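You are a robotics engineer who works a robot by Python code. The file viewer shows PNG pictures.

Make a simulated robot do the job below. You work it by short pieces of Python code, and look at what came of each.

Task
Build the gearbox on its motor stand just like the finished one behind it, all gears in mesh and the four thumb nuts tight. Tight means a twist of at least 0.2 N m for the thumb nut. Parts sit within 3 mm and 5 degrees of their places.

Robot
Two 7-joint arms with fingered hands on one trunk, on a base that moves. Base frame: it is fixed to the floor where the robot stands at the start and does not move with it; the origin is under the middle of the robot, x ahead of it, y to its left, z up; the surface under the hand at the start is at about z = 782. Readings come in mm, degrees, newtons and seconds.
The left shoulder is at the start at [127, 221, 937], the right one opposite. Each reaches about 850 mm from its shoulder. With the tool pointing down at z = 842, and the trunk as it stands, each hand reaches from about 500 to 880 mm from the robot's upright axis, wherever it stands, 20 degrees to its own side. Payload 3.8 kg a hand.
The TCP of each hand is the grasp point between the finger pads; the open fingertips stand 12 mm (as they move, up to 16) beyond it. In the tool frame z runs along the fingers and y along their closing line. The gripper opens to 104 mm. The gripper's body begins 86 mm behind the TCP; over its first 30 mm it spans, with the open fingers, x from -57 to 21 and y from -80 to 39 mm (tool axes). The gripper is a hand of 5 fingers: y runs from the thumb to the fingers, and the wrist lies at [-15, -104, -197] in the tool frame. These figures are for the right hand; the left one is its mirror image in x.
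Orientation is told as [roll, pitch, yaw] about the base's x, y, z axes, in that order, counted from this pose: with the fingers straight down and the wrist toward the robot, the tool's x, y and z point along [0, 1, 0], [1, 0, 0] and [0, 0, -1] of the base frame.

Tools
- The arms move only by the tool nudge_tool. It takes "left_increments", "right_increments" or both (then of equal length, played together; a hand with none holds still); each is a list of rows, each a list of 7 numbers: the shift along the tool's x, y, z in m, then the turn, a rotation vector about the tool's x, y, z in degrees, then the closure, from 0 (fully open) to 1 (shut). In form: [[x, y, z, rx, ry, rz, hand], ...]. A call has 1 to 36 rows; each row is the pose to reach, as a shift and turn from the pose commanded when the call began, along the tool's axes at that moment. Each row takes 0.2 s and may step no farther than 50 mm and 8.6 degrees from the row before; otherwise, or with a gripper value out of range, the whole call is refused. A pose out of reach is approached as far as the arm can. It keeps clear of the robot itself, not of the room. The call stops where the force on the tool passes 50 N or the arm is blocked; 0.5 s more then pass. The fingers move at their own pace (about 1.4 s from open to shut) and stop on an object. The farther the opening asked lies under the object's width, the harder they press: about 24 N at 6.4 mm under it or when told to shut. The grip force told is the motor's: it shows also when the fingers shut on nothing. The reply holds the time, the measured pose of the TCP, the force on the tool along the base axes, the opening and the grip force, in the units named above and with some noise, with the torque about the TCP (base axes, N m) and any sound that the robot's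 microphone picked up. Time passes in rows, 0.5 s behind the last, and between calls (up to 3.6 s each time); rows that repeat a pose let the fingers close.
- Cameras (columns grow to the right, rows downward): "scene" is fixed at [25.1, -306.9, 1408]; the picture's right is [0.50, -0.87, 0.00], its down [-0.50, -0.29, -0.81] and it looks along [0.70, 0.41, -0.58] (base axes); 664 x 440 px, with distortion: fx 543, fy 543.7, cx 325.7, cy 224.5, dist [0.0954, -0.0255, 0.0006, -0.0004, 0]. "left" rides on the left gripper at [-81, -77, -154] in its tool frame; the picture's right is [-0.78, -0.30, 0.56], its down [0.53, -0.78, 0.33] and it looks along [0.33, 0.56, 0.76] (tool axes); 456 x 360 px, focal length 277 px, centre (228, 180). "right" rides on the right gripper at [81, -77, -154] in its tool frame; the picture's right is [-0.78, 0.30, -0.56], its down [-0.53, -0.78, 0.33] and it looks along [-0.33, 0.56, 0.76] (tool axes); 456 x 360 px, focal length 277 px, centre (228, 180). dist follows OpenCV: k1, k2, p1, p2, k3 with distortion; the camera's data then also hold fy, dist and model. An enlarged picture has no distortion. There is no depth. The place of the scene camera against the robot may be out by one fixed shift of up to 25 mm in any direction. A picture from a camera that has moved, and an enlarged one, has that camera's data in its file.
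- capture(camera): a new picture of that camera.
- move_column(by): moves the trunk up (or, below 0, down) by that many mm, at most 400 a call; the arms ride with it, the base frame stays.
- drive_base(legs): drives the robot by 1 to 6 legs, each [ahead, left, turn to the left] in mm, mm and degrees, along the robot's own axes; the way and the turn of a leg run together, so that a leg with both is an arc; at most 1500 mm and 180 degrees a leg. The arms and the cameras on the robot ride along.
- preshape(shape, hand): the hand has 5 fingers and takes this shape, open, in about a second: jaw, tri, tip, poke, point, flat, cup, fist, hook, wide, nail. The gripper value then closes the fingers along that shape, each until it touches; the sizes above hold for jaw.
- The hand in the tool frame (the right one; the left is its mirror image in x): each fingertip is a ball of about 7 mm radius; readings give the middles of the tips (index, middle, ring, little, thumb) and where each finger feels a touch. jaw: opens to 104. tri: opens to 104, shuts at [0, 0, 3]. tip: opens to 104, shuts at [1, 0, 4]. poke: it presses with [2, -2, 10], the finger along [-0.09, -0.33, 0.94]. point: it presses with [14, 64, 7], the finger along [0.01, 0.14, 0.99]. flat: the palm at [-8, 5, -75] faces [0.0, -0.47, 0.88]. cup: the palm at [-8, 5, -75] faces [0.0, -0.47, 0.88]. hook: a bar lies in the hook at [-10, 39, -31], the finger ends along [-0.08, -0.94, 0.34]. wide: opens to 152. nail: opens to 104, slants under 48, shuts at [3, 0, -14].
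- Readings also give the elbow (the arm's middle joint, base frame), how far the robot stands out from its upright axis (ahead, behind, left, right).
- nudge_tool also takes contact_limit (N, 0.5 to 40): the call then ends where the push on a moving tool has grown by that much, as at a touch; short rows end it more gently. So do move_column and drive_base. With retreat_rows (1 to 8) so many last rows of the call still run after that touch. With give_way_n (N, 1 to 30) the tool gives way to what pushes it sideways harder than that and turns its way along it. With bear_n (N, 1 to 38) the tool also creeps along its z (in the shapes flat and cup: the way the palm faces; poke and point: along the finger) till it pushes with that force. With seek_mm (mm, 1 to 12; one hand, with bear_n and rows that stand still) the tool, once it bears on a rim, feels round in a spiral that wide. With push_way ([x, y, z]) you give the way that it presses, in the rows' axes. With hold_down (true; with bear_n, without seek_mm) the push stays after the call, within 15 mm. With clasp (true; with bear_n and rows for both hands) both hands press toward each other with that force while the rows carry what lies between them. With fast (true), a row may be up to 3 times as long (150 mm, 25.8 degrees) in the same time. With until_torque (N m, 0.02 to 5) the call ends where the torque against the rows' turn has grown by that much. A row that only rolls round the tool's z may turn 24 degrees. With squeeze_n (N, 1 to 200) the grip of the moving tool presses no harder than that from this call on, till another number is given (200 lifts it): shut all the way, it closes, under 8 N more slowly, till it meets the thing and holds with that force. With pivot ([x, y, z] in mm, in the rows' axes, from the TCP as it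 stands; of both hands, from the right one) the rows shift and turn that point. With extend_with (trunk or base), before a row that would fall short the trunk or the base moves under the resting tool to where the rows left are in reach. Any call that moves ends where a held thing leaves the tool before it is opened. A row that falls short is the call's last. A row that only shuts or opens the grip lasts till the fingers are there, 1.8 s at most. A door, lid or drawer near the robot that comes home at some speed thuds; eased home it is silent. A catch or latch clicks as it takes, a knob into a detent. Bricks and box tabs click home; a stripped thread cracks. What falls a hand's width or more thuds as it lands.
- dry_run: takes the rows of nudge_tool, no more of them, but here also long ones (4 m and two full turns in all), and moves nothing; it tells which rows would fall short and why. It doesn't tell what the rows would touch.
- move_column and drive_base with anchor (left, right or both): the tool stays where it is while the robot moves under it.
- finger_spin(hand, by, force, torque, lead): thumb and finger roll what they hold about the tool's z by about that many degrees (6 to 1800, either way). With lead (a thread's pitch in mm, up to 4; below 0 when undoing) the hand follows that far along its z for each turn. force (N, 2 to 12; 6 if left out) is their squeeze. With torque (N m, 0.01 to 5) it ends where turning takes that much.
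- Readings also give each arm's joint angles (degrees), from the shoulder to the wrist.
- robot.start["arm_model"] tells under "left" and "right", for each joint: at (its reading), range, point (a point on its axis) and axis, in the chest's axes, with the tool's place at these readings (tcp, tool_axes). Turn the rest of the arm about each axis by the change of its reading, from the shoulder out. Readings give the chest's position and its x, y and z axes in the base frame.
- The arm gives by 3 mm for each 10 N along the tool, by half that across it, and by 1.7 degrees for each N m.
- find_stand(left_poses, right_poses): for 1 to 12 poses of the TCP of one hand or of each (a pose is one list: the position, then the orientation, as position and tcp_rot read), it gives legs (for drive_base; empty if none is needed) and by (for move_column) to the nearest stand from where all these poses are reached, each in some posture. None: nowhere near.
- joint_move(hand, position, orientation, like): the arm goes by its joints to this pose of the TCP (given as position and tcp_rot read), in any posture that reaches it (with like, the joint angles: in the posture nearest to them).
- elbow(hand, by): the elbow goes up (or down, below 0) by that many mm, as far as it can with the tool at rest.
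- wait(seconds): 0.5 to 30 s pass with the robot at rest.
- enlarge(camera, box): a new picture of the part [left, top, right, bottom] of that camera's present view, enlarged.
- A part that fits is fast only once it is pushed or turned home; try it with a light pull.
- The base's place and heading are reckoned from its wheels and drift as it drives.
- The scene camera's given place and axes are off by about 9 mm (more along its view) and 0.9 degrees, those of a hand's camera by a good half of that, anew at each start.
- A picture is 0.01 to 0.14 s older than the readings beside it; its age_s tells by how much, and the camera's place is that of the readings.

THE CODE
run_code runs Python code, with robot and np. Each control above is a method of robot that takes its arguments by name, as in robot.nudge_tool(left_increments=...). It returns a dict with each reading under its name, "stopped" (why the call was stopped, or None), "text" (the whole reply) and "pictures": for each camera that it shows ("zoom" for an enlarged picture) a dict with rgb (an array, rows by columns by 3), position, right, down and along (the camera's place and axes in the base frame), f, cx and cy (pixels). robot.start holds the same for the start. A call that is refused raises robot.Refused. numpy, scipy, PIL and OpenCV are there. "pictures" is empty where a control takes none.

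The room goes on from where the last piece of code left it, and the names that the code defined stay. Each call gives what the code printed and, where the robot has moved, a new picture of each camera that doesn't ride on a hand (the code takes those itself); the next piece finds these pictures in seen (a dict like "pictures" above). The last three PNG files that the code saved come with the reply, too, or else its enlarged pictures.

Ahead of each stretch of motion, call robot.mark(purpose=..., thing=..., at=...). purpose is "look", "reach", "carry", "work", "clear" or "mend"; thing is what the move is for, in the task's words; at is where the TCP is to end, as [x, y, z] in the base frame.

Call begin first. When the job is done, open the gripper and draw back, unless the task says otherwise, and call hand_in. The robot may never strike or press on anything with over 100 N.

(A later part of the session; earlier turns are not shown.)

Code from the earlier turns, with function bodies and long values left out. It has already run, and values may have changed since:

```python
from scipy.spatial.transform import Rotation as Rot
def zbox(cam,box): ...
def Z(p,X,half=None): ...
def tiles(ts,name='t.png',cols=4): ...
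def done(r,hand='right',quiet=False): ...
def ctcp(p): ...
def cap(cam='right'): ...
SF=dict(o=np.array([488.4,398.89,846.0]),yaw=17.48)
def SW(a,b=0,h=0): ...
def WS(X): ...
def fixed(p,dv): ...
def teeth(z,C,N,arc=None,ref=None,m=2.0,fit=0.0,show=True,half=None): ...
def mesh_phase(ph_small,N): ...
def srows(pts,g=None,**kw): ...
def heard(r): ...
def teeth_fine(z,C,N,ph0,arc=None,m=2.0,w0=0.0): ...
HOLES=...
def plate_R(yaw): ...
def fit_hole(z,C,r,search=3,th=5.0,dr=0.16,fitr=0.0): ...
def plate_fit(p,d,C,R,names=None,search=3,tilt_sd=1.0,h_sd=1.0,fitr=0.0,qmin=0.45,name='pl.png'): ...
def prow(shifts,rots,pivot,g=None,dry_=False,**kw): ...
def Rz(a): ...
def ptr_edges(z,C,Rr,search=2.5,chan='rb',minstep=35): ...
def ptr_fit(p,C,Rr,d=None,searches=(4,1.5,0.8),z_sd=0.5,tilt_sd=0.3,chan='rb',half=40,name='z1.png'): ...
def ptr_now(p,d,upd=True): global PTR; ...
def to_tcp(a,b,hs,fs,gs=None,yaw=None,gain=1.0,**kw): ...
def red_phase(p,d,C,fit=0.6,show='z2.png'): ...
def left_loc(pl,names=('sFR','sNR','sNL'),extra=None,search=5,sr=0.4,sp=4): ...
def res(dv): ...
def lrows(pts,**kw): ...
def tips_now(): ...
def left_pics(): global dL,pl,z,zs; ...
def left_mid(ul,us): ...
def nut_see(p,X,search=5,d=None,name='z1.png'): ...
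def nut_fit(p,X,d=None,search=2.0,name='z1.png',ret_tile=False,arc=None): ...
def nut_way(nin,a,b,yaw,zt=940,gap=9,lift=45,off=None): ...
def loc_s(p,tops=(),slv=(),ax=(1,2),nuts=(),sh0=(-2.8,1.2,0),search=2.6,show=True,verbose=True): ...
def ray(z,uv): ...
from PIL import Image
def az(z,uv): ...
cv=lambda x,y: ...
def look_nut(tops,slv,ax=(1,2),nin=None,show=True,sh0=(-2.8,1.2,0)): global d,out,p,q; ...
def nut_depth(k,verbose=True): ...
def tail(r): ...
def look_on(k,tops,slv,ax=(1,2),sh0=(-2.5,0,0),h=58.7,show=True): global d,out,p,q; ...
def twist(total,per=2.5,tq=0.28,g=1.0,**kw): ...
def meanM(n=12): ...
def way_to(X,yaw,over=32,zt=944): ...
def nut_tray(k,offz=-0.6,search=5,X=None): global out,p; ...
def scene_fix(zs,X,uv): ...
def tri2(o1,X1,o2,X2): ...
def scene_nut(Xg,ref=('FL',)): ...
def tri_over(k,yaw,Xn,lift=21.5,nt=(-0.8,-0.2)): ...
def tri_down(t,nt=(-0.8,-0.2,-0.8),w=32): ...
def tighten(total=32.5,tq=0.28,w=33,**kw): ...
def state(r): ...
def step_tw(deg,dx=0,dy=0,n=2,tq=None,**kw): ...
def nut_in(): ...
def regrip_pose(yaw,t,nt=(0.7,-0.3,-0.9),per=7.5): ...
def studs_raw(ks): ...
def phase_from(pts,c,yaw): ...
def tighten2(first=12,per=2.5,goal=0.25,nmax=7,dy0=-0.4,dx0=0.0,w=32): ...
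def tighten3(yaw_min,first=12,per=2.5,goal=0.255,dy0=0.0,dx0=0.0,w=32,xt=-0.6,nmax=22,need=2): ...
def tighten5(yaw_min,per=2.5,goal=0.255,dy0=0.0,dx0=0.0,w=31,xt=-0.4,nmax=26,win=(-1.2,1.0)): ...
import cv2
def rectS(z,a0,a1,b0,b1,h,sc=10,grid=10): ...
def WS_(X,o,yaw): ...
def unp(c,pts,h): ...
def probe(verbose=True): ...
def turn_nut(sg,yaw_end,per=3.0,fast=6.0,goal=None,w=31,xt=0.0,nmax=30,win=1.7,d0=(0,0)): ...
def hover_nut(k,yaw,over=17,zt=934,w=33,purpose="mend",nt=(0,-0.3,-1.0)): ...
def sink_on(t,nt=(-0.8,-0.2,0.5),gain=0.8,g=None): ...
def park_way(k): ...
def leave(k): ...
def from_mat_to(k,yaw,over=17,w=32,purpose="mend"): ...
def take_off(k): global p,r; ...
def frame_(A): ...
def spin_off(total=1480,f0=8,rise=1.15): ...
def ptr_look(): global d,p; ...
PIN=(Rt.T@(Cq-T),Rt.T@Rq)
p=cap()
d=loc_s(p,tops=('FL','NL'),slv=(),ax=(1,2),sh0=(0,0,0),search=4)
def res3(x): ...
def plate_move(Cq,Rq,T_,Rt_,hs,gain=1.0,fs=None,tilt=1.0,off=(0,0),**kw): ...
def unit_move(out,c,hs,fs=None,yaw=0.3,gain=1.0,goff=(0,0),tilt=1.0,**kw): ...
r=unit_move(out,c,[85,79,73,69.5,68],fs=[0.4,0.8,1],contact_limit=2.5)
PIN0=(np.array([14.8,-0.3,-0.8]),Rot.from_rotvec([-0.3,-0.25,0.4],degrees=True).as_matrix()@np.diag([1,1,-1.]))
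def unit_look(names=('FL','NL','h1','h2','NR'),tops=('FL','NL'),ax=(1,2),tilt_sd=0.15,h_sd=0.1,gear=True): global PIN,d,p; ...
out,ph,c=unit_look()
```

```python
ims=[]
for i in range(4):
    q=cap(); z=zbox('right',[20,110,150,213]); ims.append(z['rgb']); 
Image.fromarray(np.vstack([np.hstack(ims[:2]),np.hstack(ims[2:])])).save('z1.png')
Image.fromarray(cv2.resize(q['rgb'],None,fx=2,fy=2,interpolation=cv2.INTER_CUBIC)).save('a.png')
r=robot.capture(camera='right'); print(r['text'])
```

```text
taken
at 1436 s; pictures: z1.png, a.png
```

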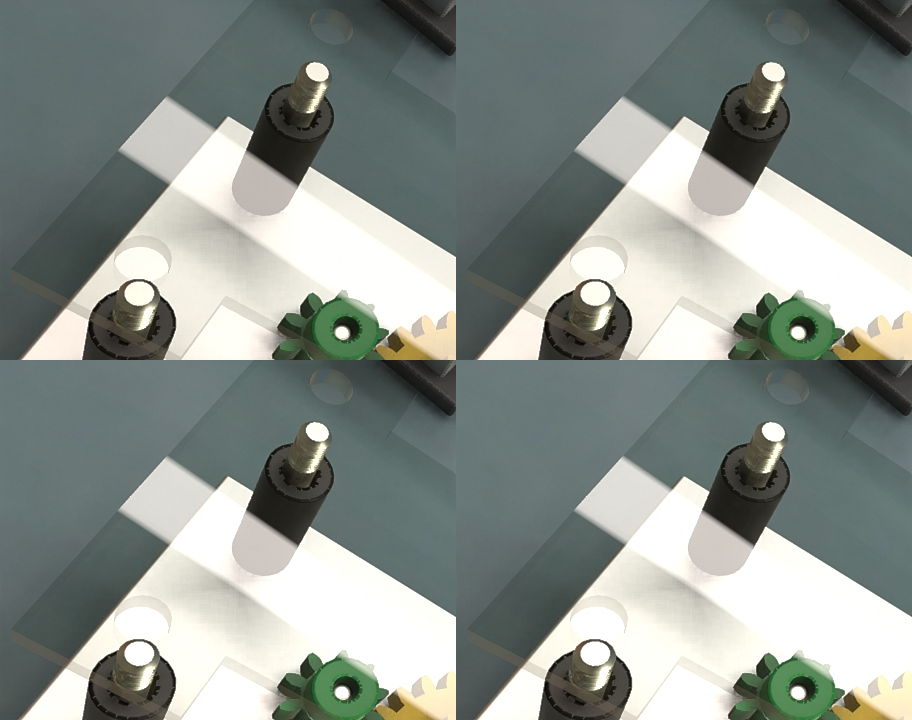

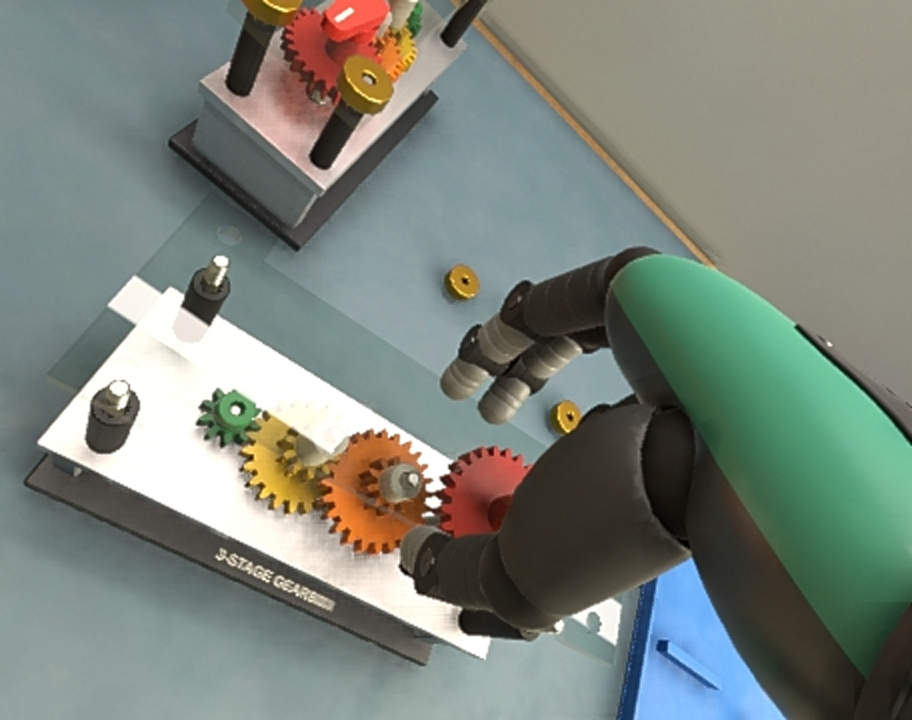

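```python
import io,contextlib
def pl_sample(names=('FL','NL','h1','h2','NR'),search=3.0):
    global p,d
    p=cap()
    with contextlib.redirect_stdout(io.StringIO()) as s_:
        d=loc_s(p,tops=('FL','NL'),slv=(),ax=(2,),sh0=(0,0,0),search=3.5,show=False)
        T,Rt=ctcp(fixed(p,d)); Cq,Rq=plate_fit(p,d,T+Rt@PIN0[0],Rt@PIN0[1],names=names,search=search,tilt_sd=1.5,h_sd=0.5)
    print(s_.getvalue().split('\n')[1][12:]); print('   in tool',Rt.T@(Cq-T),Rot.from_matrix(Rt.T@Rq@np.diag([1,1,-1])).as_rotvec(degrees=True),'TCP',WS(T))
    return Cq,Rq,T,Rt
for i in range(4):
    pl_sample()
    r=done(robot.wait(seconds=0.5),quiet=True); print('   ',r['right_fingertips'][0],r['right_fingertips'][1],r['right_fingertips'][4],r['right_gripper_force'],r.get('right_touch'))
out=pl_sample()
```

```text
[-0.1  -0.38 -0.7  -0.95 -0.21  0.17] {'FL': 0.05, 'NL': 0.06, 'h1': 0.05, 'h2': 0.06, 'NR': 0.03} yaw 16.54 slope along a -1.01 b -0.30
   in tool [14.46 -0.5  -0.1 ] [-0.23 -1.22  0.24] TCP [-13.48   1.34  74.2 ]
    [9.2, 29.3, 3.2] [-8.5, 29.9, 4.2] [0.5, -31.0, 2.4] 6.3 [[8.4, 24.3, 4.2], [-9.6, 25.0, 4.2], None, None, [-0.9, -26.0, 3.3]]
[-0.16 -0.43 -1.05  1.58 -2.98 -0.21] {'FL': 0.82, 'NL': 0.05, 'h1': 0.48, 'h2': 0.33, 'NR': 0.03} yaw 16.16 slope along a 0.65 b 3.07
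   in tool [14.43 -0.57  0.25] [-3.61  0.42  0.6 ] TCP [-13.49   1.37  74.17]
    [9.2, 29.3, 3.2] [-8.1, 28.8, 4.8] [0.5, -31.0, 2.4] 6.7 [[9.2, 23.8, 4.6], [-7.5, 24.0, 5.1], None, None, [0.3, -25.6, 2.2]]
[ 0.11 -0.03 -0.07 -0.21 -0.62 -0.14] {'FL': 0.61, 'NL': 0.03, 'h1': 0.08, 'h2': 0.08, 'NR': 0.07} yaw 16.26 slope along a -0.42 b 0.30
   in tool [14.74 -0.2  -0.73] [-0.83 -0.63  0.54] TCP [-13.5    1.38  74.17]
    [8.3, 30.5, 4.0] [-9.4, 30.2, 3.8] [0.5, -31.0, 2.4] 6.8 [[8.6, 25.1, 3.9], [-9.0, 24.3, 3.8], None, None, [0.3, -24.8, 2.1]]
[ 0.08 -0.04 -0.12 -0.23  0.14 -0.04] {'FL': 0.05, 'NL': 0.07, 'h1': 0.02, 'h2': 0.02, 'NR': 0.02} yaw 16.34 slope along a -0.22 b -0.42
   in tool [14.74 -0.24 -0.68] [-0.1  -0.43  0.45] TCP [-13.52   1.34  74.27]
    [8.3, 30.5, 4.0] [-9.4, 30.2, 3.8] [0.5, -31.0, 2.4] 7.5 [[9.2, 25.0, 3.2], [-8.2, 25.1, 4.1], None, None, [0.2, -25.4, 2.5]]
[ 0.08 -0.02 -0.13 -0.25  0.   -0.05] {'FL': 0.04, 'NL': 0.05, 'h1': 0.02, 'h2': 0.04, 'NR': 0.02} yaw 16.34 slope along a -0.29 b -0.31
   in tool [14.75 -0.23 -0.67] [-0.23 -0.49  0.45] TCP [-13.5    1.43  74.12]
at 1451 s; pictures: scene, pl.png
```

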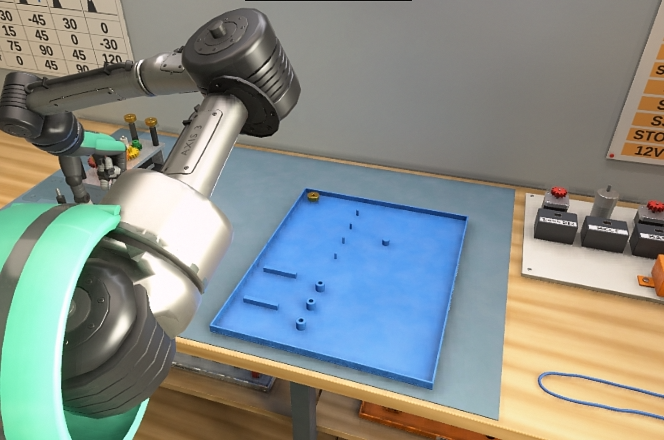

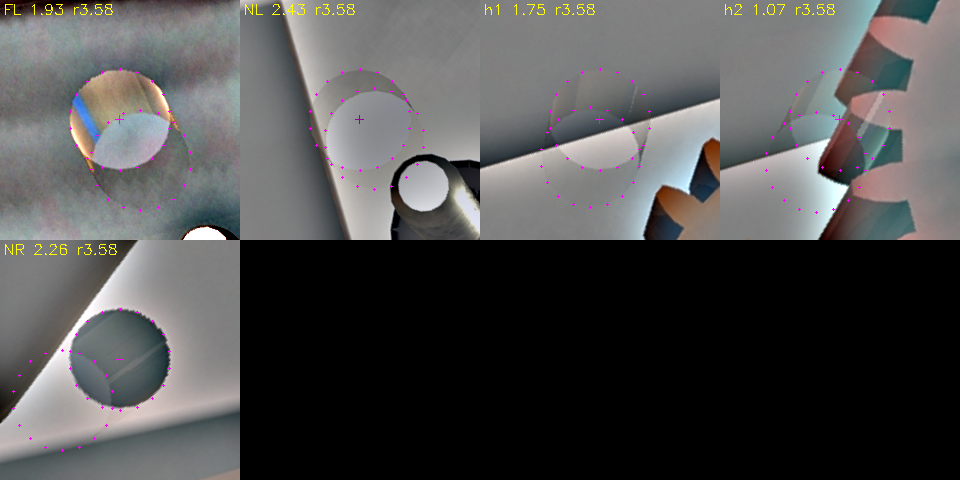

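```python
PIN0=(np.array([14.75,-0.23,-0.68]),Rot.from_rotvec([-0.2,-0.45,0.45],degrees=True).as_matrix()@np.diag([1,1,-1.]))
out,ph,c=unit_look(ax=(2,),tilt_sd=1.0,h_sd=0.3)
```

```text
locate [-0.05  0.05  0.02  0.63 -0.53  0.88] {'topFL': 0.04, 'topNL': 0.04, 'ax2': 0.14}
plate moved [-0.04 -0.03  0.02 -0.02  0.04 -0.01] {'FL': 0.04, 'NL': 0.04, 'h1': 0.02, 'h2': 0.03, 'NR': 0.02} yaw 16.33 slope along a -0.25 b -0.37
TCP [-13.5    1.37  74.2 ] in tool [14.73 -0.27 -0.7 ] turn [-0.16 -0.45  0.46]
{'FL': [1.27, 0.72, 69.41], 'NL': [1.15, 0.72, 69.75], 'FR': [1.27, 1.11, 70.15], 'NR': [1.15, 1.11, 70.49], 'h1': [1.21, 0.87, 69.86], 'h2': [1.21, 0.95, 70.01], 'big': [1.21, 1.03, 70.17]}
26 n 107 centre [-47.99   1.4   57.07] phase 3.16 half widths {np.float64(-1.0): np.float64(1.43), np.float64(-0.5): np.float64(1.37), np.float64(0.0): np.float64(1.23), np.float64(0.5): np.float64(1.01), np.float64(1.0): np.float64(0.81)} mad 0.039
gear in plate [-49.14   0.45 -18.1 ]
at 1455 s; pictures: loc.png, pl.png, z2.png
```

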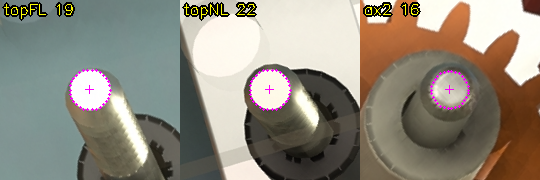

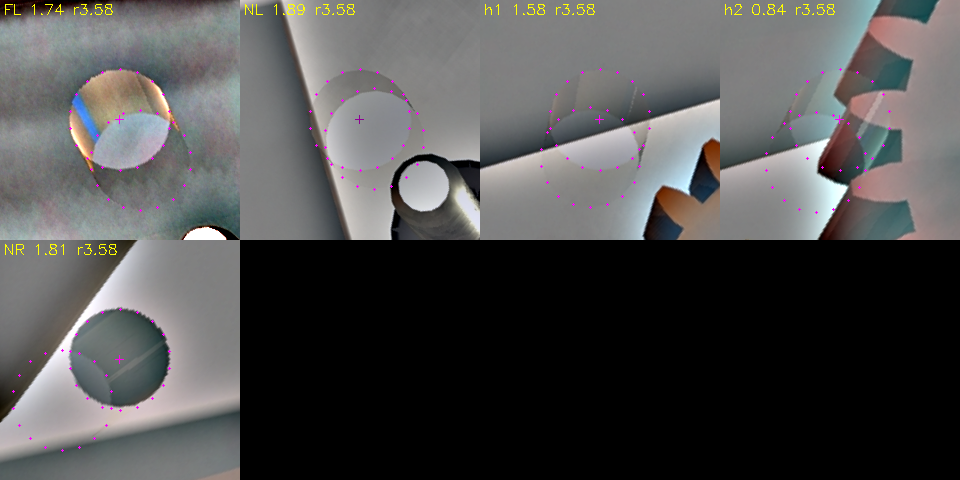

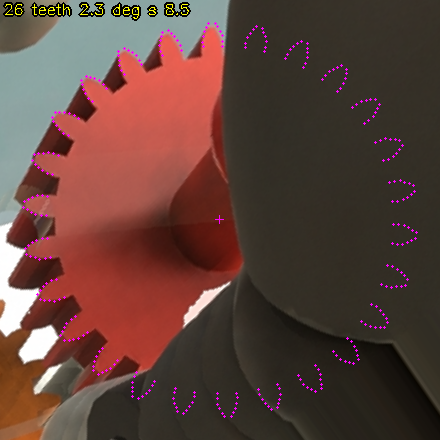

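```python
r=unit_move(out,c,[68.8,67.6,66.8],fs=[0.5,0.9,1],yaw=0.0,tilt=0.0,contact_limit=2.5); heard(r)
out,ph,c=unit_look(ax=(2,),tilt_sd=1.0,h_sd=0.3)
```

```text
fix [-1.13 -1.4   0.  ] [ 0.   -0.   -0.13]
t 1458.1 P [491.4, 384.6, 914.3] rot [0.3, 0.2, 16.2] F [-0.7, 0.7, 0.2] M [-0.02, 0.0, -0.03] w 43.8 g 6.6 stop None ["right joints allow a turn about the tool's z of: [120.0, -180.0]"] {'right_touch': [[8.3, 24.7, 4.5], [-9.4, 23.6, 3.5], None, None, [0.0, -25.8, 3.7]], "right joints allow a turn about the tool's z of": [120.0, -180.0]}
[]
locate [ 0.01  0.03 -0.03  0.66 -1.16  1.08] {'topFL': 0.04, 'topNL': 0.03, 'ax2': 0.15}
plate moved [-0.27  0.    0.03 -0.61  1.54 -0.32] {'FL': 1.44, 'NL': 0.02, 'h1': 0.01, 'h2': 0.38, 'NR': 0.06} yaw 16.02 slope along a -0.43 b -1.94
TCP [-14.72   0.84  70.16] in tool [14.83 -0.49 -0.7 ] turn [ 1.45 -0.6   0.77]
{'FL': [-0.02, 0.26, 64.39], 'NL': [0.14, 0.29, 66.16], 'FR': [-0.02, -0.22, 65.67], 'NR': [0.14, -0.19, 67.44], 'h1': [0.06, 0.1, 65.76], 'h2': [0.06, 0.0, 66.01], 'big': [0.06, -0.1, 66.28]}
26 n 107 centre [-48.47  -0.65  53.19] phase 0.54 half widths {np.float64(-1.0): np.float64(1.52), np.float64(-0.5): np.float64(1.43), np.float64(0.0): np.float64(1.33), np.float64(0.5): np.float64(1.14), np.float64(1.0): np.float64(0.95)} mad 0.033
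gear in plate [-48.44  -0.11 -18.1 ]
at 1460 s; pictures: scene, loc.png, pl.png, z2.png
```

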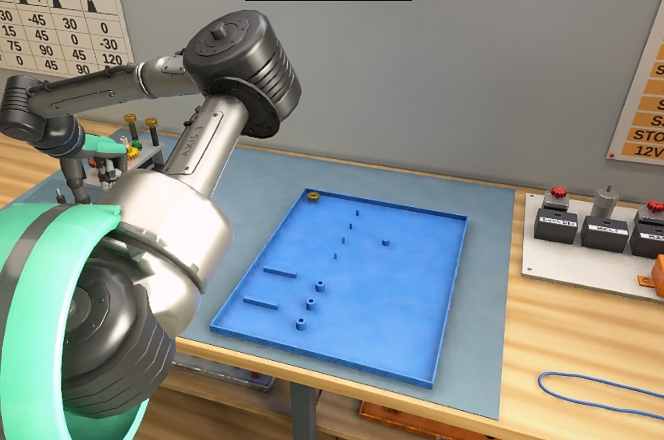

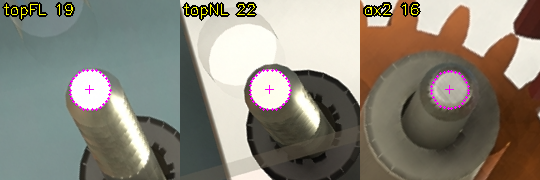

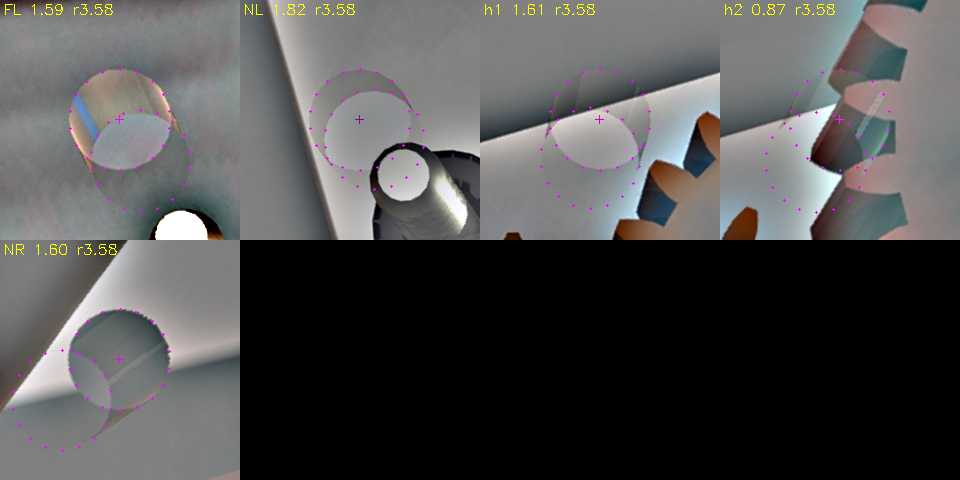

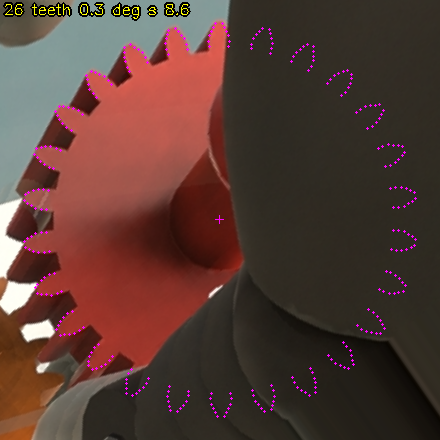

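```python
out,ph,c=unit_look(ax=(2,),tilt_sd=1.0,h_sd=0.3)
```

```text
locate [ 0.01  0.04 -0.01  0.71 -1.16  0.94] {'topFL': 0.02, 'topNL': 0.02, 'ax2': 0.09}
plate moved [-0.53 -0.16  0.18 -0.48 -0.53  0.27] {'FL': 0.09, 'NL': 0.08, 'h1': 0.02, 'h2': 0.08, 'NR': 0.04} yaw 16.62 slope along a -0.87 b 0.08
TCP [-14.61   0.59  70.27] in tool [14.75 -0.78 -0.85] turn [-0.57 -1.06  0.18]
{'FL': [0.23, -0.96, 64.93], 'NL': [-0.16, -0.96, 64.86], 'FR': [0.25, 0.29, 67.5], 'NR': [-0.13, 0.29, 67.43], 'h1': [0.05, -0.49, 65.86], 'h2': [0.05, -0.24, 66.38], 'big': [0.06, 0.03, 66.92]}
26 n 109 centre [-48.04  -0.79  53.82] phase 0.74 half widths {np.float64(-1.0): np.float64(1.53), np.float64(-0.5): np.float64(1.44), np.float64(0.0): np.float64(1.36), np.float64(0.5): np.float64(1.25), np.float64(1.0): np.float64(0.99)} mad 0.055
gear in plate [-47.89  -0.83 -18.08]
at 1464 s; pictures: loc.png, pl.png, z2.png
```

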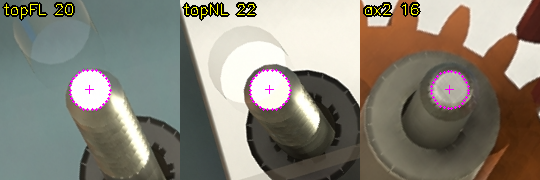

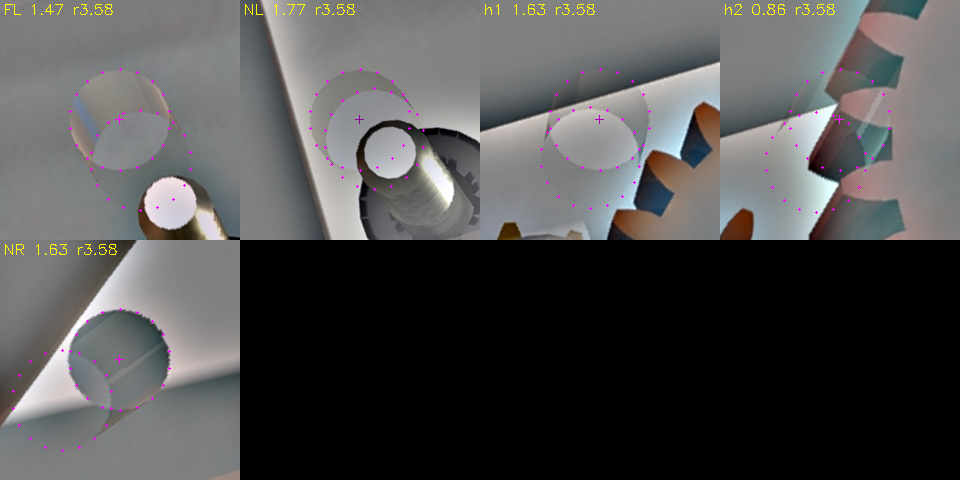

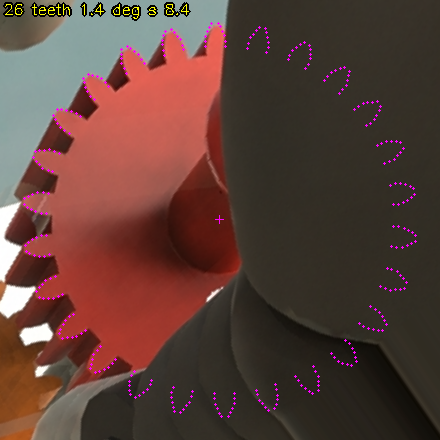

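```python
r=done(robot.nudge_tool(right_increments=[[0,0,0,0,0,0,1.0]]*2,squeeze_n=9)); state(r)
for i in range(3): out=pl_sample()
```

```text
t 1466.8 P [491.3, 384.6, 914.2] rot [0.4, 0.3, 16.4] F [-0.8, 0.0, -1.3] M [-0.03, 0.0, 0.0] w 45.2 g 9.0 stop None ["right joints allow a turn about the tool's z of: [120.0, -180.0]"] {'right_mean force': [0.18, -0.16, -0.62], 'right_touch': [[9.5, 25.6, 3.8], [-9.0, 25.3, 3.8], None, None, [0.3, -24.7, 3.1]], "right joints allow a turn about the tool's z of": [120.0, -180.0]}
   yaw 16.4 Mz 0.00 F_tool [ 0.22 -0.76  1.31] g 9.0 tips [[9.3, 30.1, 3.4], [-9.4, 30.2, 3.8], [0.5, -31.0, 2.4]] touch [[9.5, 25.6, 3.8], [-9.0, 25.3, 3.8], None, None, [0.3, -24.7, 3.1]]
[ 0.22  0.07 -0.12 -0.68 -0.11 -0.31] {'FL': 0.07, 'NL': 0.08, 'h1': 0.03, 'h2': 0.04, 'NR': 0.03} yaw 15.98 slope along a -0.94 b -0.39
   in tool [14.75 -0.   -0.56] [-0.12 -1.13  0.76] TCP [-14.67   0.56  70.16]
[ 0.23 -0.27  0.01 -0.2  -0.09  0.29] {'FL': 0.02, 'NL': 0.02, 'h1': 0.05, 'h2': 0.08, 'NR': 0.02} yaw 16.59 slope along a -0.48 b -0.29
   in tool [14.42 -0.09 -0.69] [-0.23 -0.67  0.17] TCP [-14.65   0.59  70.08]
[ 0.21 -0.28 -0.   -0.2  -0.23  0.27] {'FL': 0.04, 'NL': 0.04, 'h1': 0.05, 'h2': 0.09, 'NR': 0.03} yaw 16.59 slope along a -0.52 b -0.15
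   in tool [14.42 -0.11 -0.68] [-0.37 -0.71  0.18] TCP [-14.64   0.61  70.11]
at 1473 s; pictures: scene, pl.png
```

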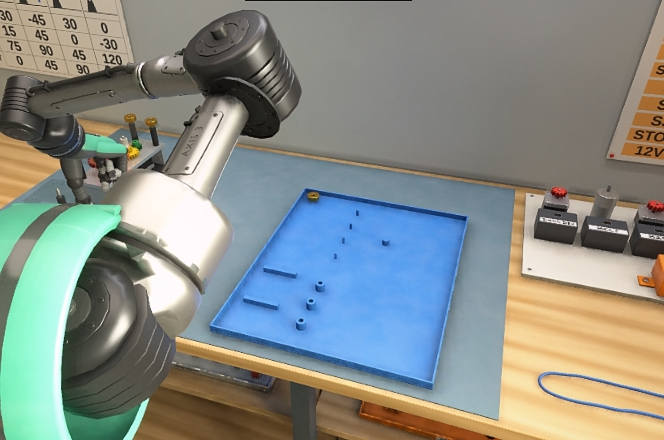

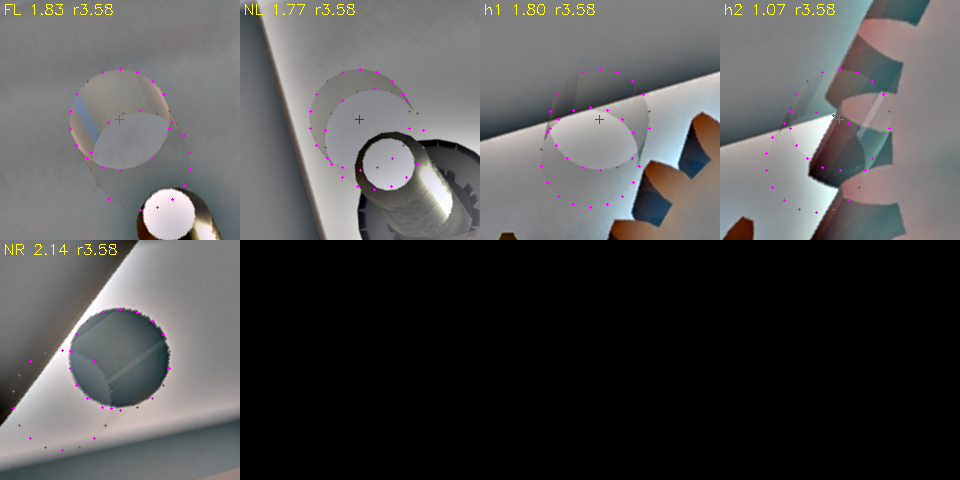

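```python
PIN0=(np.array([14.45,-0.1,-0.68]),Rot.from_rotvec([-0.3,-0.7,0.18],degrees=True).as_matrix()@np.diag([1,1,-1.]))
out,ph,c=unit_look(ax=(2,),tilt_sd=1.0,h_sd=0.3)
```

```text
locate [-0.04  0.05  0.03  0.54 -1.24  0.98] {'topFL': 0.04, 'topNL': 0.05, 'ax2': 0.14}
plate moved [-0.61  0.44 -0.3   1.3  -0.2  -0.36] {'FL': 0.03, 'NL': 0.02, 'h1': 0.04, 'h2': 0.07} yaw 16.20 slope along a 0.68 b 0.35
TCP [-14.67   0.56  70.15] in tool [15.04 -0.55 -0.37] turn [-0.87  0.49  0.54]
{'FL': [0.42, -0.11, 66.74], 'NL': [0.42, -0.11, 66.43], 'FR': [0.43, -0.1, 64.72], 'NR': [0.43, -0.1, 64.41], 'h1': [0.43, -0.11, 65.82], 'h2': [0.43, -0.11, 65.42], 'big': [0.43, -0.1, 64.99]}
26 n 106 centre [-49.14   0.35  51.89] phase 0.76 half widths {np.float64(-1.0): np.float64(1.5), np.float64(-0.5): np.float64(1.41), np.float64(0.0): np.float64(1.3), np.float64(0.5): np.float64(1.13), np.float64(1.0): np.float64(0.89)} mad 0.045
gear in plate [-49.72   0.38 -18.1 ]
at 1477 s; pictures: loc.png, pl.png, z2.png
```

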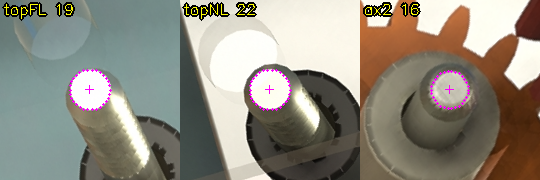

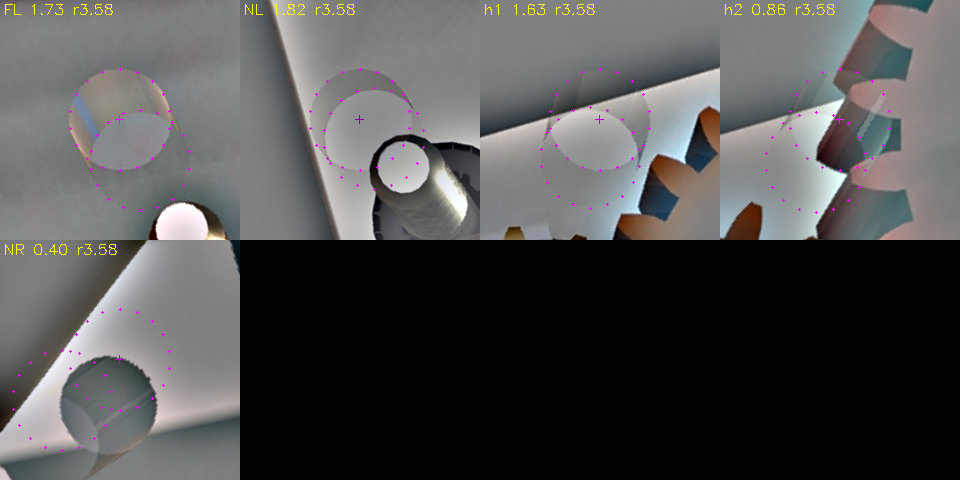

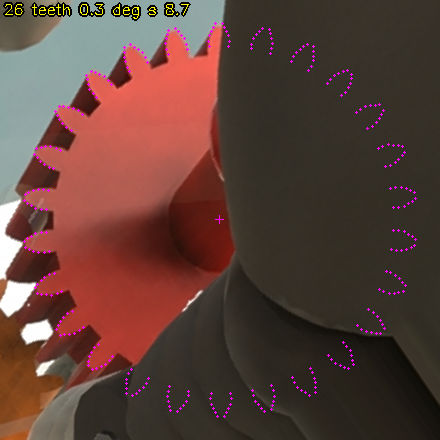

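```python
Cq,Rq,T,Rt=out; Cn=T+Rt@PIN0[0]; Rn=Rt@PIN0[1]
def hole_series(k,n=14):
    (a,b),r_=HOLES[k]; X=Cn+Rn@[a,b,0]; o=[]
    for i in range(n):
        z=fixed(Z(p,X),d); Cf,rr,q_,sh=fit_hole(z,X,r_,search=4.5); o.append(np.r_[WS(Cf)[:2]-WS(X)[:2],q_])
    return np.array(o)
print(hole_series('NR',16).round(2).tolist())
print(hole_series('FL',16).round(2).tolist())
```

```text
[[0.85, -1.16, 2.41], [0.86, -1.2, 2.42], [0.85, -1.16, 2.42], [0.45, -0.72, 2.38], [0.5, -0.79, 2.43], [0.5, -0.79, 2.44], [0.48, -0.84, 2.42], [0.47, -0.8, 2.42], [0.5, -0.79, 2.43], [0.43, -0.81, 2.42], [0.47, -0.8, 2.42], [1.44, -0.52, 1.95], [1.66, -0.5, 1.81], [1.6, -0.56, 1.8], [1.7, -0.48, 1.83], [1.64, -0.38, 1.78]]
[[0.38, 1.09, 1.75], [0.42, 2.04, 1.73], [0.45, 2.36, 1.85], [0.42, 2.31, 1.96], [0.42, 2.31, 1.91], [0.42, 2.31, 1.93], [0.42, 2.31, 1.8], [0.42, 2.31, 1.96], [0.42, 2.31, 1.89], [0.42, 2.31, 1.91], [0.42, 2.31, 1.91], [-0.06, 1.82, 1.96], [-0.06, 1.82, 1.97], [-0.06, 1.82, 1.98], [-0.06, 1.82, 1.92], [-0.06, 1.82, 1.96]]
at 1490 s; pictures: 4343_zoom.png, 4344_zoom.png, 4345_zoom.png
```

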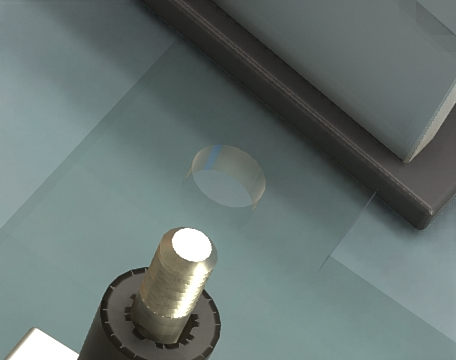

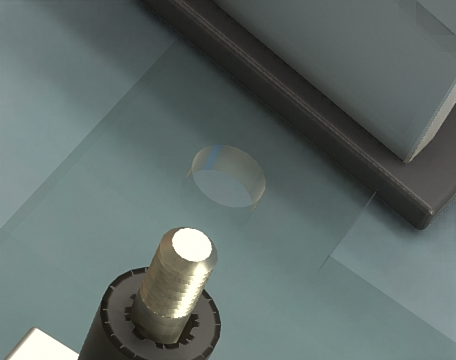

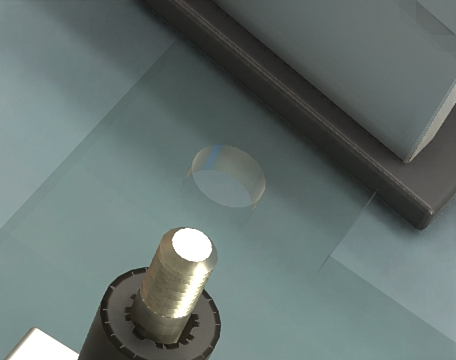

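```python
PIN0=(np.array([14.7,-0.3,-0.7]),Rot.from_rotvec([-0.3,-0.5,0.4],degrees=True).as_matrix()@np.diag([1,1,-1.]))
r=srows([(0,-0.1,-1),(0,-0.2,-2),(0,-0.2,-3),(0,-0.2,-4),(0,-0.2,-5),(0,-0.2,-6)],contact_limit=2.0); heard(r); state(r)
def unit_look(names=('FL','NL','h1','h2','NR'),tops=('FL','NL'),ax=(2,),tilt_sd=1.0,h_sd=0.3,gear=True,search=2.5):
    global p,d,PIN
    p=cap(); d=loc_s(p,tops=tops,slv=(),ax=ax,sh0=(0,0,0),search=3.5)
    T,Rt=ctcp(fixed(p,d)); Cq,Rq=plate_fit(p,d,T+Rt@PIN0[0],Rt@PIN0[1],names=names,search=search,tilt_sd=tilt_sd,h_sd=h_sd)
    PIN=(Rt.T@(Cq-T),Rt.T@Rq); print('TCP',WS(T),'in tool',PIN[0],'turn',Rot.from_matrix(PIN[1]@np.diag([1,1,-1])).as_rotvec(degrees=True))
    print({k:np.round(WS(Cq+Rq@[a,b,-5])-[a,b,0],2).tolist() for k,((a,b),r_) in HOLES.items()})
    ph=c=None
    if gear:
        ph,c=red_phase(p,d,Cq+Rq@[-49.17,0,-18.1],fit=0.8); print('gear in plate',Rq.T@(c-Cq))
    return (Cq,Rq,T,Rt),ph,c
out,ph,c=unit_look()
```

```text
t 1493.6 P [490.7, 386.4, 907.6] rot [0.4, 0.3, 16.4] F [-0.1, 0.5, -0.5] M [-0.02, 0.0, 0.01] w 45.1 g 9.3 stop None ["right joints allow a turn about the tool's z of: [120.0, -180.0]"] {'right_touch': [[8.5, 23.8, 4.3], [-7.5, 24.7, 3.1], None, None, [-0.1, -24.6, 2.7]], "right joints allow a turn about the tool's z of": [120.0, -180.0]}
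[]
   yaw 16.4 Mz 0.01 F_tool [0.5  0.05 0.5 ] g 9.3 tips [[8.5, 28.9, 4.5], [-8.1, 29.2, 2.7], [0.5, -31.0, 2.4]] touch [[8.5, 23.8, 4.3], [-7.5, 24.7, 3.1], None, None, [-0.1, -24.6, 2.7]]
locate [-0.05  0.04  0.    0.49 -1.46  0.72] {'topFL': 0.05, 'topNL': 0.06, 'ax2': 0.3}
plate moved [-0.1   0.53  0.16 -0.2  -0.14 -0.46] {'FL': 0.09, 'NL': 0.13, 'h1': 0.02, 'h2': 0.01, 'NR': 0.03} yaw 15.96 slope along a -0.56 b -0.20
TCP [-14.68  -0.24  62.81] in tool [15.24 -0.24 -0.86] turn [-0.38 -0.73  0.86]
{'FL': [0.38, -0.3, 57.8], 'NL': [0.6, -0.3, 57.99], 'FR': [0.39, -1.01, 59.45], 'NR': [0.61, -1.01, 59.64], 'h1': [0.5, -0.57, 58.52], 'h2': [0.5, -0.71, 58.85], 'big': [0.5, -0.86, 59.2]}
26 n 105 centre [-48.67  -0.17  46.1 ] phase 0.11 half widths {np.float64(-1.0): np.float64(1.45), np.float64(-0.5): np.float64(1.38), np.float64(0.0): np.float64(1.27), np.float64(0.5): np.float64(1.06), np.float64(1.0): np.float64(0.89)} mad 0.030
gear in plate [-49.04   0.73 -18.1 ]
at 1496 s; pictures: scene, loc.png, pl.png, z2.png
```

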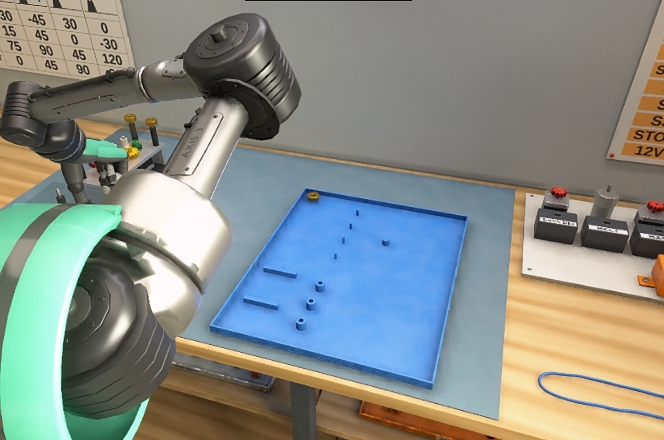

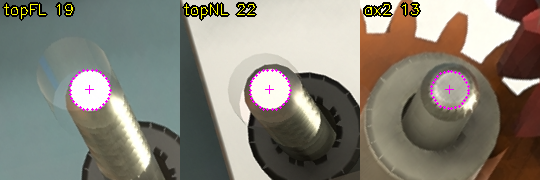

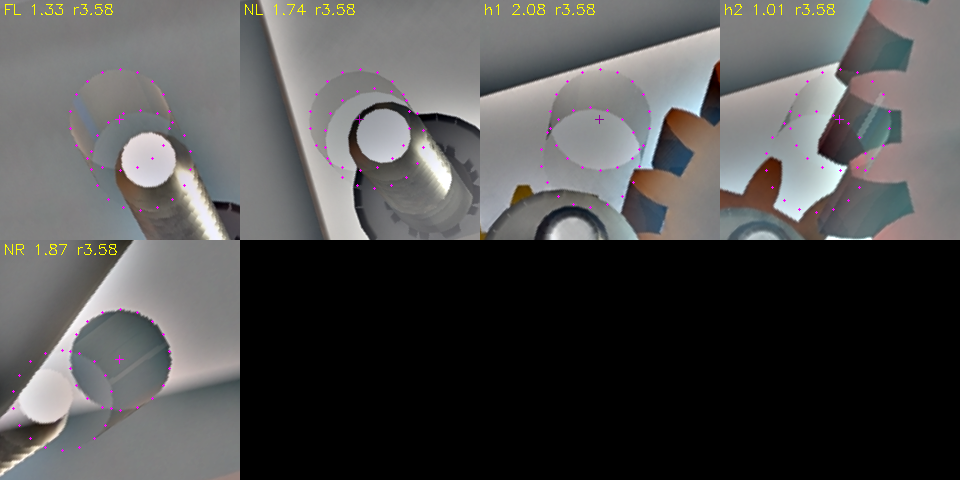

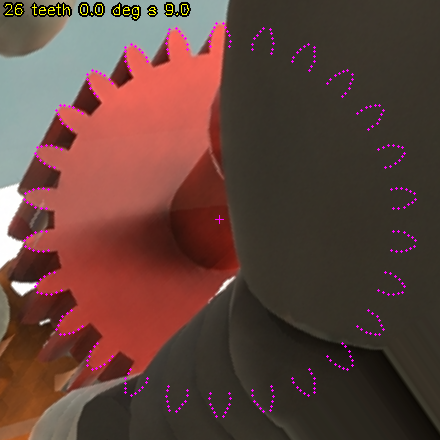

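```python
import os,glob
print(os.getcwd()); fs=sorted(glob.glob('*zoom.png'),key=lambda s:int(s.split('_')[0])); print(len(fs),fs[-3:], [f for f in os.listdir('.') if not f.endswith('zoom.png')][:30])
if fs:
    im=Image.open(fs[-1]); print(im.info)
```

```text
/workdir/runs/start0
0 [] ['now.json', '.link', 'r.png', 't.png', 'L.png', '.new', 'a.png', 'R.png', '.mark', 'nutA.png', 'c.png', 's.png', 'z0.png', 'nutB.png', '.shown', 'z3.png', 'z1.png', 'loc.png', 'l.png', 'z.png', 'pl.png', 'printed.txt', 'pics', 'z2.png', 'nutD.png', 'b.png']
at 1496 s; pictures: none, as the robot has not moved
```

```python
fs=sorted(glob.glob('pics/*.png'),key=lambda s:int(os.path.basename(s).split('_')[0])); print(len(fs),fs[-5:])
im=Image.open(fs[-1]); print(im.info)
```

```text
3813 ['pics/4353_zoom.png', 'pics/4354_zoom.png', 'pics/4355_zoom.png', 'pics/4356_zoom.png', 'pics/4357_scene.png']
{}
at 1496 s; pictures: none, as the robot has not moved
```

```python
al=os.listdir('pics'); print(set(os.path.splitext(x)[1] for x in al))
rec=[f for f in fs if int(os.path.basename(f).split('_')[0])>3950 and 'zoom' not in f]; print([os.path.basename(f) for f in rec])
```

```text
{'.json', '.png'}
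['3953_right.png', '3960_scene.png', '3961_right.png', '3963_scene.png', '3964_right.png', '3972_right.png', '3979_scene.png', '3980_right.png', '3987_right.png', '3993_scene.png', '3995_right.png', '4001_scene.png', '4003_right.png', '4019_scene.png', '4022_right.png', '4028_scene.png', '4030_right.png', '4036_scene.png', '4038_right.png', '4043_scene.png', '4045_right.png', '4055_scene.png', '4057_right.png', '4067_scene.png', '4069_right.png', '4080_scene.png', '4083_scene.png', '4084_left.png', '4087_right.png', '4093_scene.png', '4095_left.png', '4100_scene.png', '4102_left.png', '4107_scene.png', '4109_left.png', '4114_scene.png', '4118_left.png', '4123_scene.png', '4126_left.png', '4132_scene.png', '4135_right.png', '4146_scene.png', '4149_right.png', '4161_scene.png', '4162_right.png', '4173_right.png', '4184_right.png', '4186_right.png', '4188_right.png', '4190_right.png', '4192_right.png', '4193_right.png', '4203_right.png', '4213_right.png', '4223_right.png', '4233_right.png', '4242_scene.png', '4243_right.png', '4254_right.png', '4264_scene.png', '4265_right.png', '4276_right.png', '4285_right.png', '4294_right.png', '4303_scene.png', '4304_right.png', '4347_right.png', '4357_scene.png']
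at 1496 s; pictures: none, as the robot has not moved
```

```python
import json
def loadp(n,kind='zoom',cam='right'):
    f='pics/%d_%s'%(n,kind); j=json.load(open(f+'.json')); q=dict(j); q['rgb']=np.array(Image.open(f+'.png').convert('RGB')); q['cam']=cam
    for k in('position','right','down','along'): q[k]=np.array(q[k],float)
    return q
print(open('pics/4018_zoom.json').read()[:500])
ts=[]
for n in range(4004,4019):
    try: q=loadp(n); ts.append(cv2.putText(cv2.resize(q['rgb'],(228,180)),str(n),(3,14),0,0.5,(255,255,0),1))
    except Exception as e: print(n,e)
tiles(ts,'t.png',5)
```

```text
{"position": [410.6, 395.8, 1091.3], "right": [0.5039, -0.6602, 0.557], "down": [-0.5965, -0.7324, -0.3285], "along": [0.6247, -0.1667, -0.7628], "f": 1018.4, "cx": 481.5, "cy": 0.0, "age_s": 0.016}
at 1496 s; pictures: t.png
```

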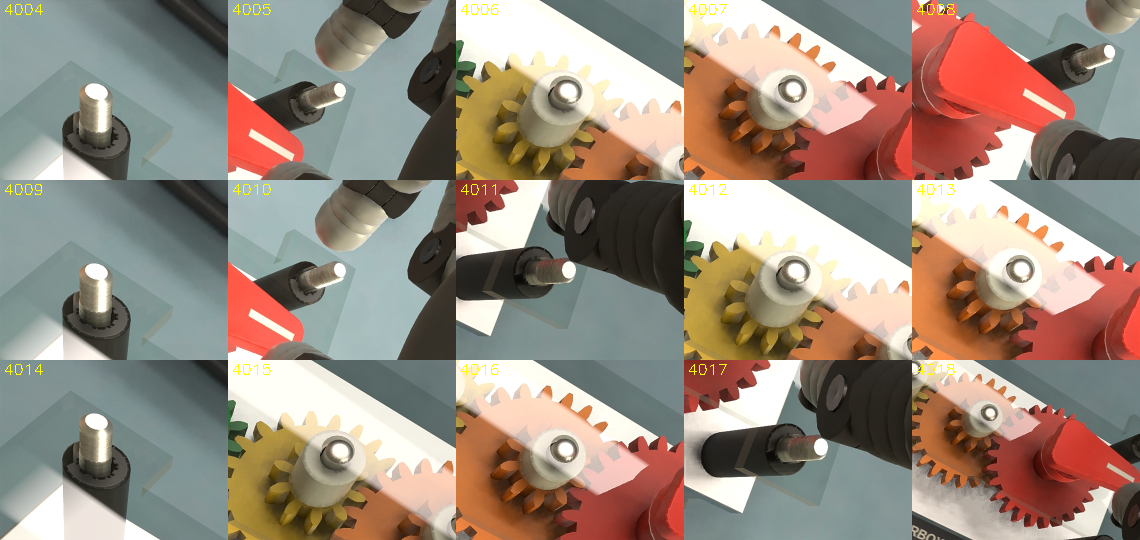

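```python
d_old=np.array([0,0.08,0.13,0.43,-0.02,-0.58])
ts=[]
for n in (4016,4018):
    zo=fixed(loadp(n),d_old)
    ph_,c_,t=teeth(zo,SW(-13.12,0,29.3),10,arc=(-120,70),fit=0.2); ts.append(t)
    ph2,c2=teeth_fine(zo,c_,10,ph_,arc=(-120,70)); print(n,ph2,'needs',mesh_phase(ph2,26))
z=fixed(Z(p,SW(-13.12,0,26),half=36),d)
ph_,c_,t=teeth(z,SW(-13.12,0,29.3),10,arc=(-120,70),fit=0.2); ts.append(t)
ph2,c2=teeth_fine(z,c_,10,ph_,arc=(-120,70)); print('now',ph2,'needs',mesh_phase(ph2,26))
Image.fromarray(np.hstack(ts)).save('z1.png')
zo=fixed(loadp(4016),d_old); Image.fromarray(rectS(zo,-35,0,-15,15,27.2,sc=24,grid=0)).save('z2.png')
```

```text
10 n 41 centre [-12.91   0.17  29.3 ] phase 32.92 half widths {np.float64(-1.0): np.float64(1.32), np.float64(-0.5): np.float64(1.36), np.float64(0.0): np.float64(1.31), np.float64(0.5): np.float64(1.11), np.float64(1.0): np.float64(0.91)} mad 0.032
4016 32.916903836434884 needs 2.8473446782942773
10 n 38 centre [-12.94   0.18  29.3 ] phase 32.84 half widths {np.float64(-1.0): np.float64(1.33), np.float64(-0.5): np.float64(1.35), np.float64(0.0): np.float64(1.29), np.float64(0.5): np.float64(1.09), np.float64(1.0): np.float64(0.88)} mad 0.022
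4018 32.83729170447963 needs 2.8779647290462975
10 n 40 centre [-13.02   0.37  29.3 ] phase 33.18 half widths {np.float64(-1.0): np.float64(1.32), np.float64(-0.5): np.float64(1.35), np.float64(0.0): np.float64(1.3), np.float64(0.5): np.float64(1.14), np.float64(1.0): np.float64(0.99)} mad 0.036
now 33.17650159551751 needs 2.7474993863394133
at 1498 s; pictures: z1.png, z2.png
```

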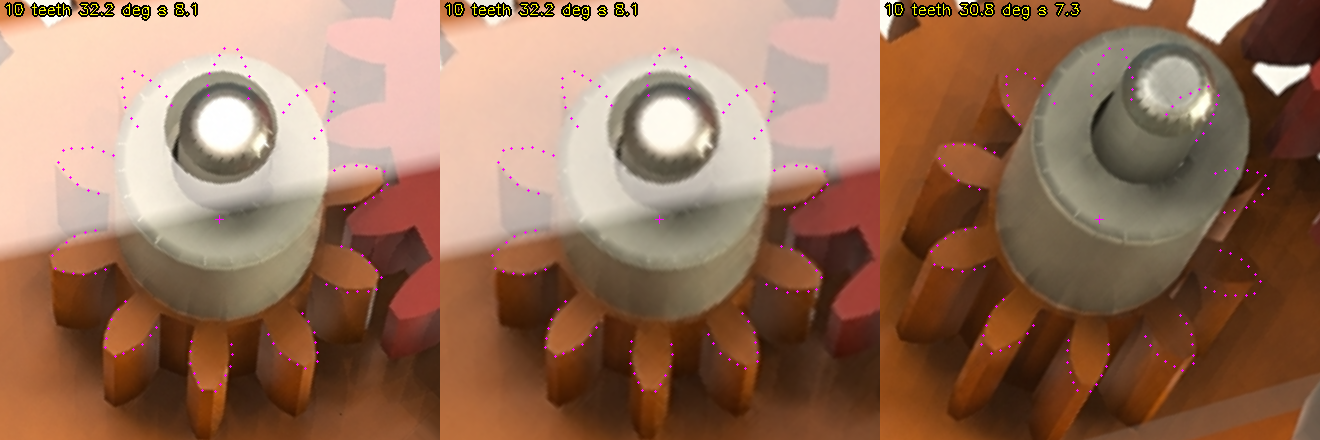

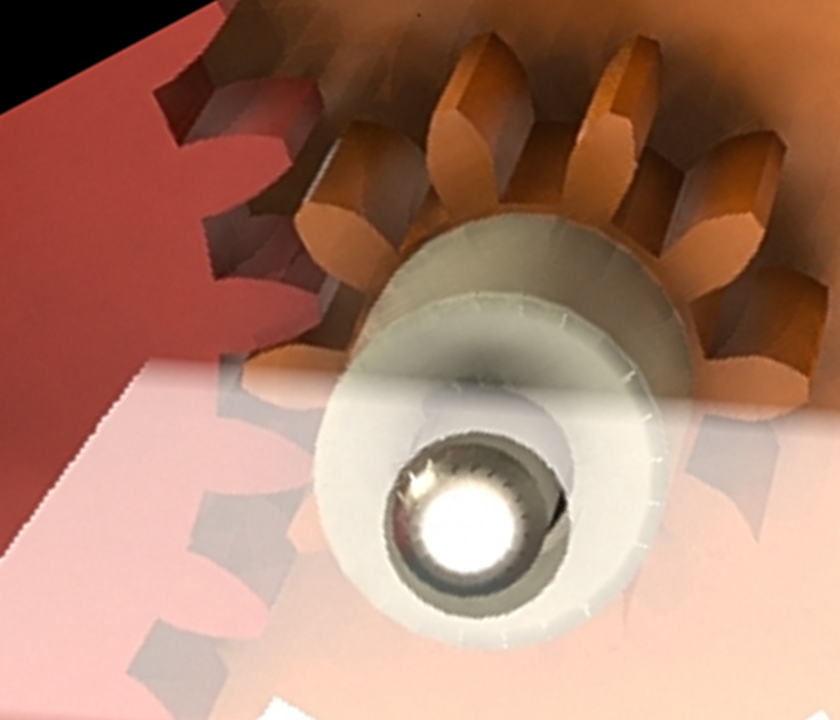

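```python
r=srows([(-0.3,0.5,0),(-0.4,0.7,-1),(-0.4,0.7,-2),(-0.4,0.7,-3),(-0.4,0.7,-4),(-0.4,0.7,-5),(-0.4,0.7,-6)],contact_limit=2.0); heard(r); state(r)
out,ph,c=unit_look(tops=('FL','NL','NR'),search=1.5)
```

```text
t 1502.2 P [491.2, 385.1, 902.4] rot [0.4, 0.1, 16.3] F [0.2, 0.6, -0.5] M [0.01, 0.0, -0.01] w 44.1 g 9.5 stop None ["right joints allow a turn about the tool's z of: [120.0, -180.0]"] {'right_touch': [[9.0, 24.7, 4.1], [-8.8, 24.7, 4.3], None, None, [0.0, -25.0, 2.8]], "right joints allow a turn about the tool's z of": [120.0, -180.0]}
[]
   yaw 16.3 Mz -0.01 F_tool [0.52 0.36 0.5 ] g 9.5 tips [[8.5, 28.9, 4.5], [-9.5, 30.0, 4.8], [0.5, -31.0, 2.4]] touch [[9.0, 24.7, 4.1], [-8.8, 24.7, 4.3], None, None, [0.0, -25.0, 2.8]]
locate [-0.07  0.03  0.11  0.73 -1.33  1.38] {'topFL': 0.02, 'topNL': 0.05, 'topNR': 0.01, 'ax2': 4.16}
plate moved [ 0.05 -0.21 -0.42  1.05 -0.45  0.02] {'FL': 0.05, 'NL': 0.06, 'h1': 0.06, 'h2': 0.08, 'NR': 0.03} yaw 16.34 slope along a 0.72 b 0.53
TCP [-14.92   0.06  57.99] in tool [14.48 -0.31 -0.28] turn [-1.03  0.38  0.37]
{'FL': [-0.33, -0.56, 54.66], 'NL': [-0.46, -0.56, 54.18], 'FR': [-0.31, -0.11, 52.53], 'NR': [-0.44, -0.11, 52.06], 'h1': [-0.39, -0.39, 53.62], 'h2': [-0.38, -0.3, 53.19], 'big': [-0.38, -0.21, 52.74]}
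26 n 104 centre [-49.35   0.47  39.65] phase 14.11 half widths {np.float64(-1.0): np.float64(1.49), np.float64(-0.5): np.float64(1.43), np.float64(0.0): np.float64(1.3), np.float64(0.5): np.float64(1.12), np.float64(1.0): np.float64(0.91)} mad 0.033
gear in plate [-49.14   0.56 -18.11]
at 1505 s; pictures: scene, loc.png, pl.png, z2.png
```

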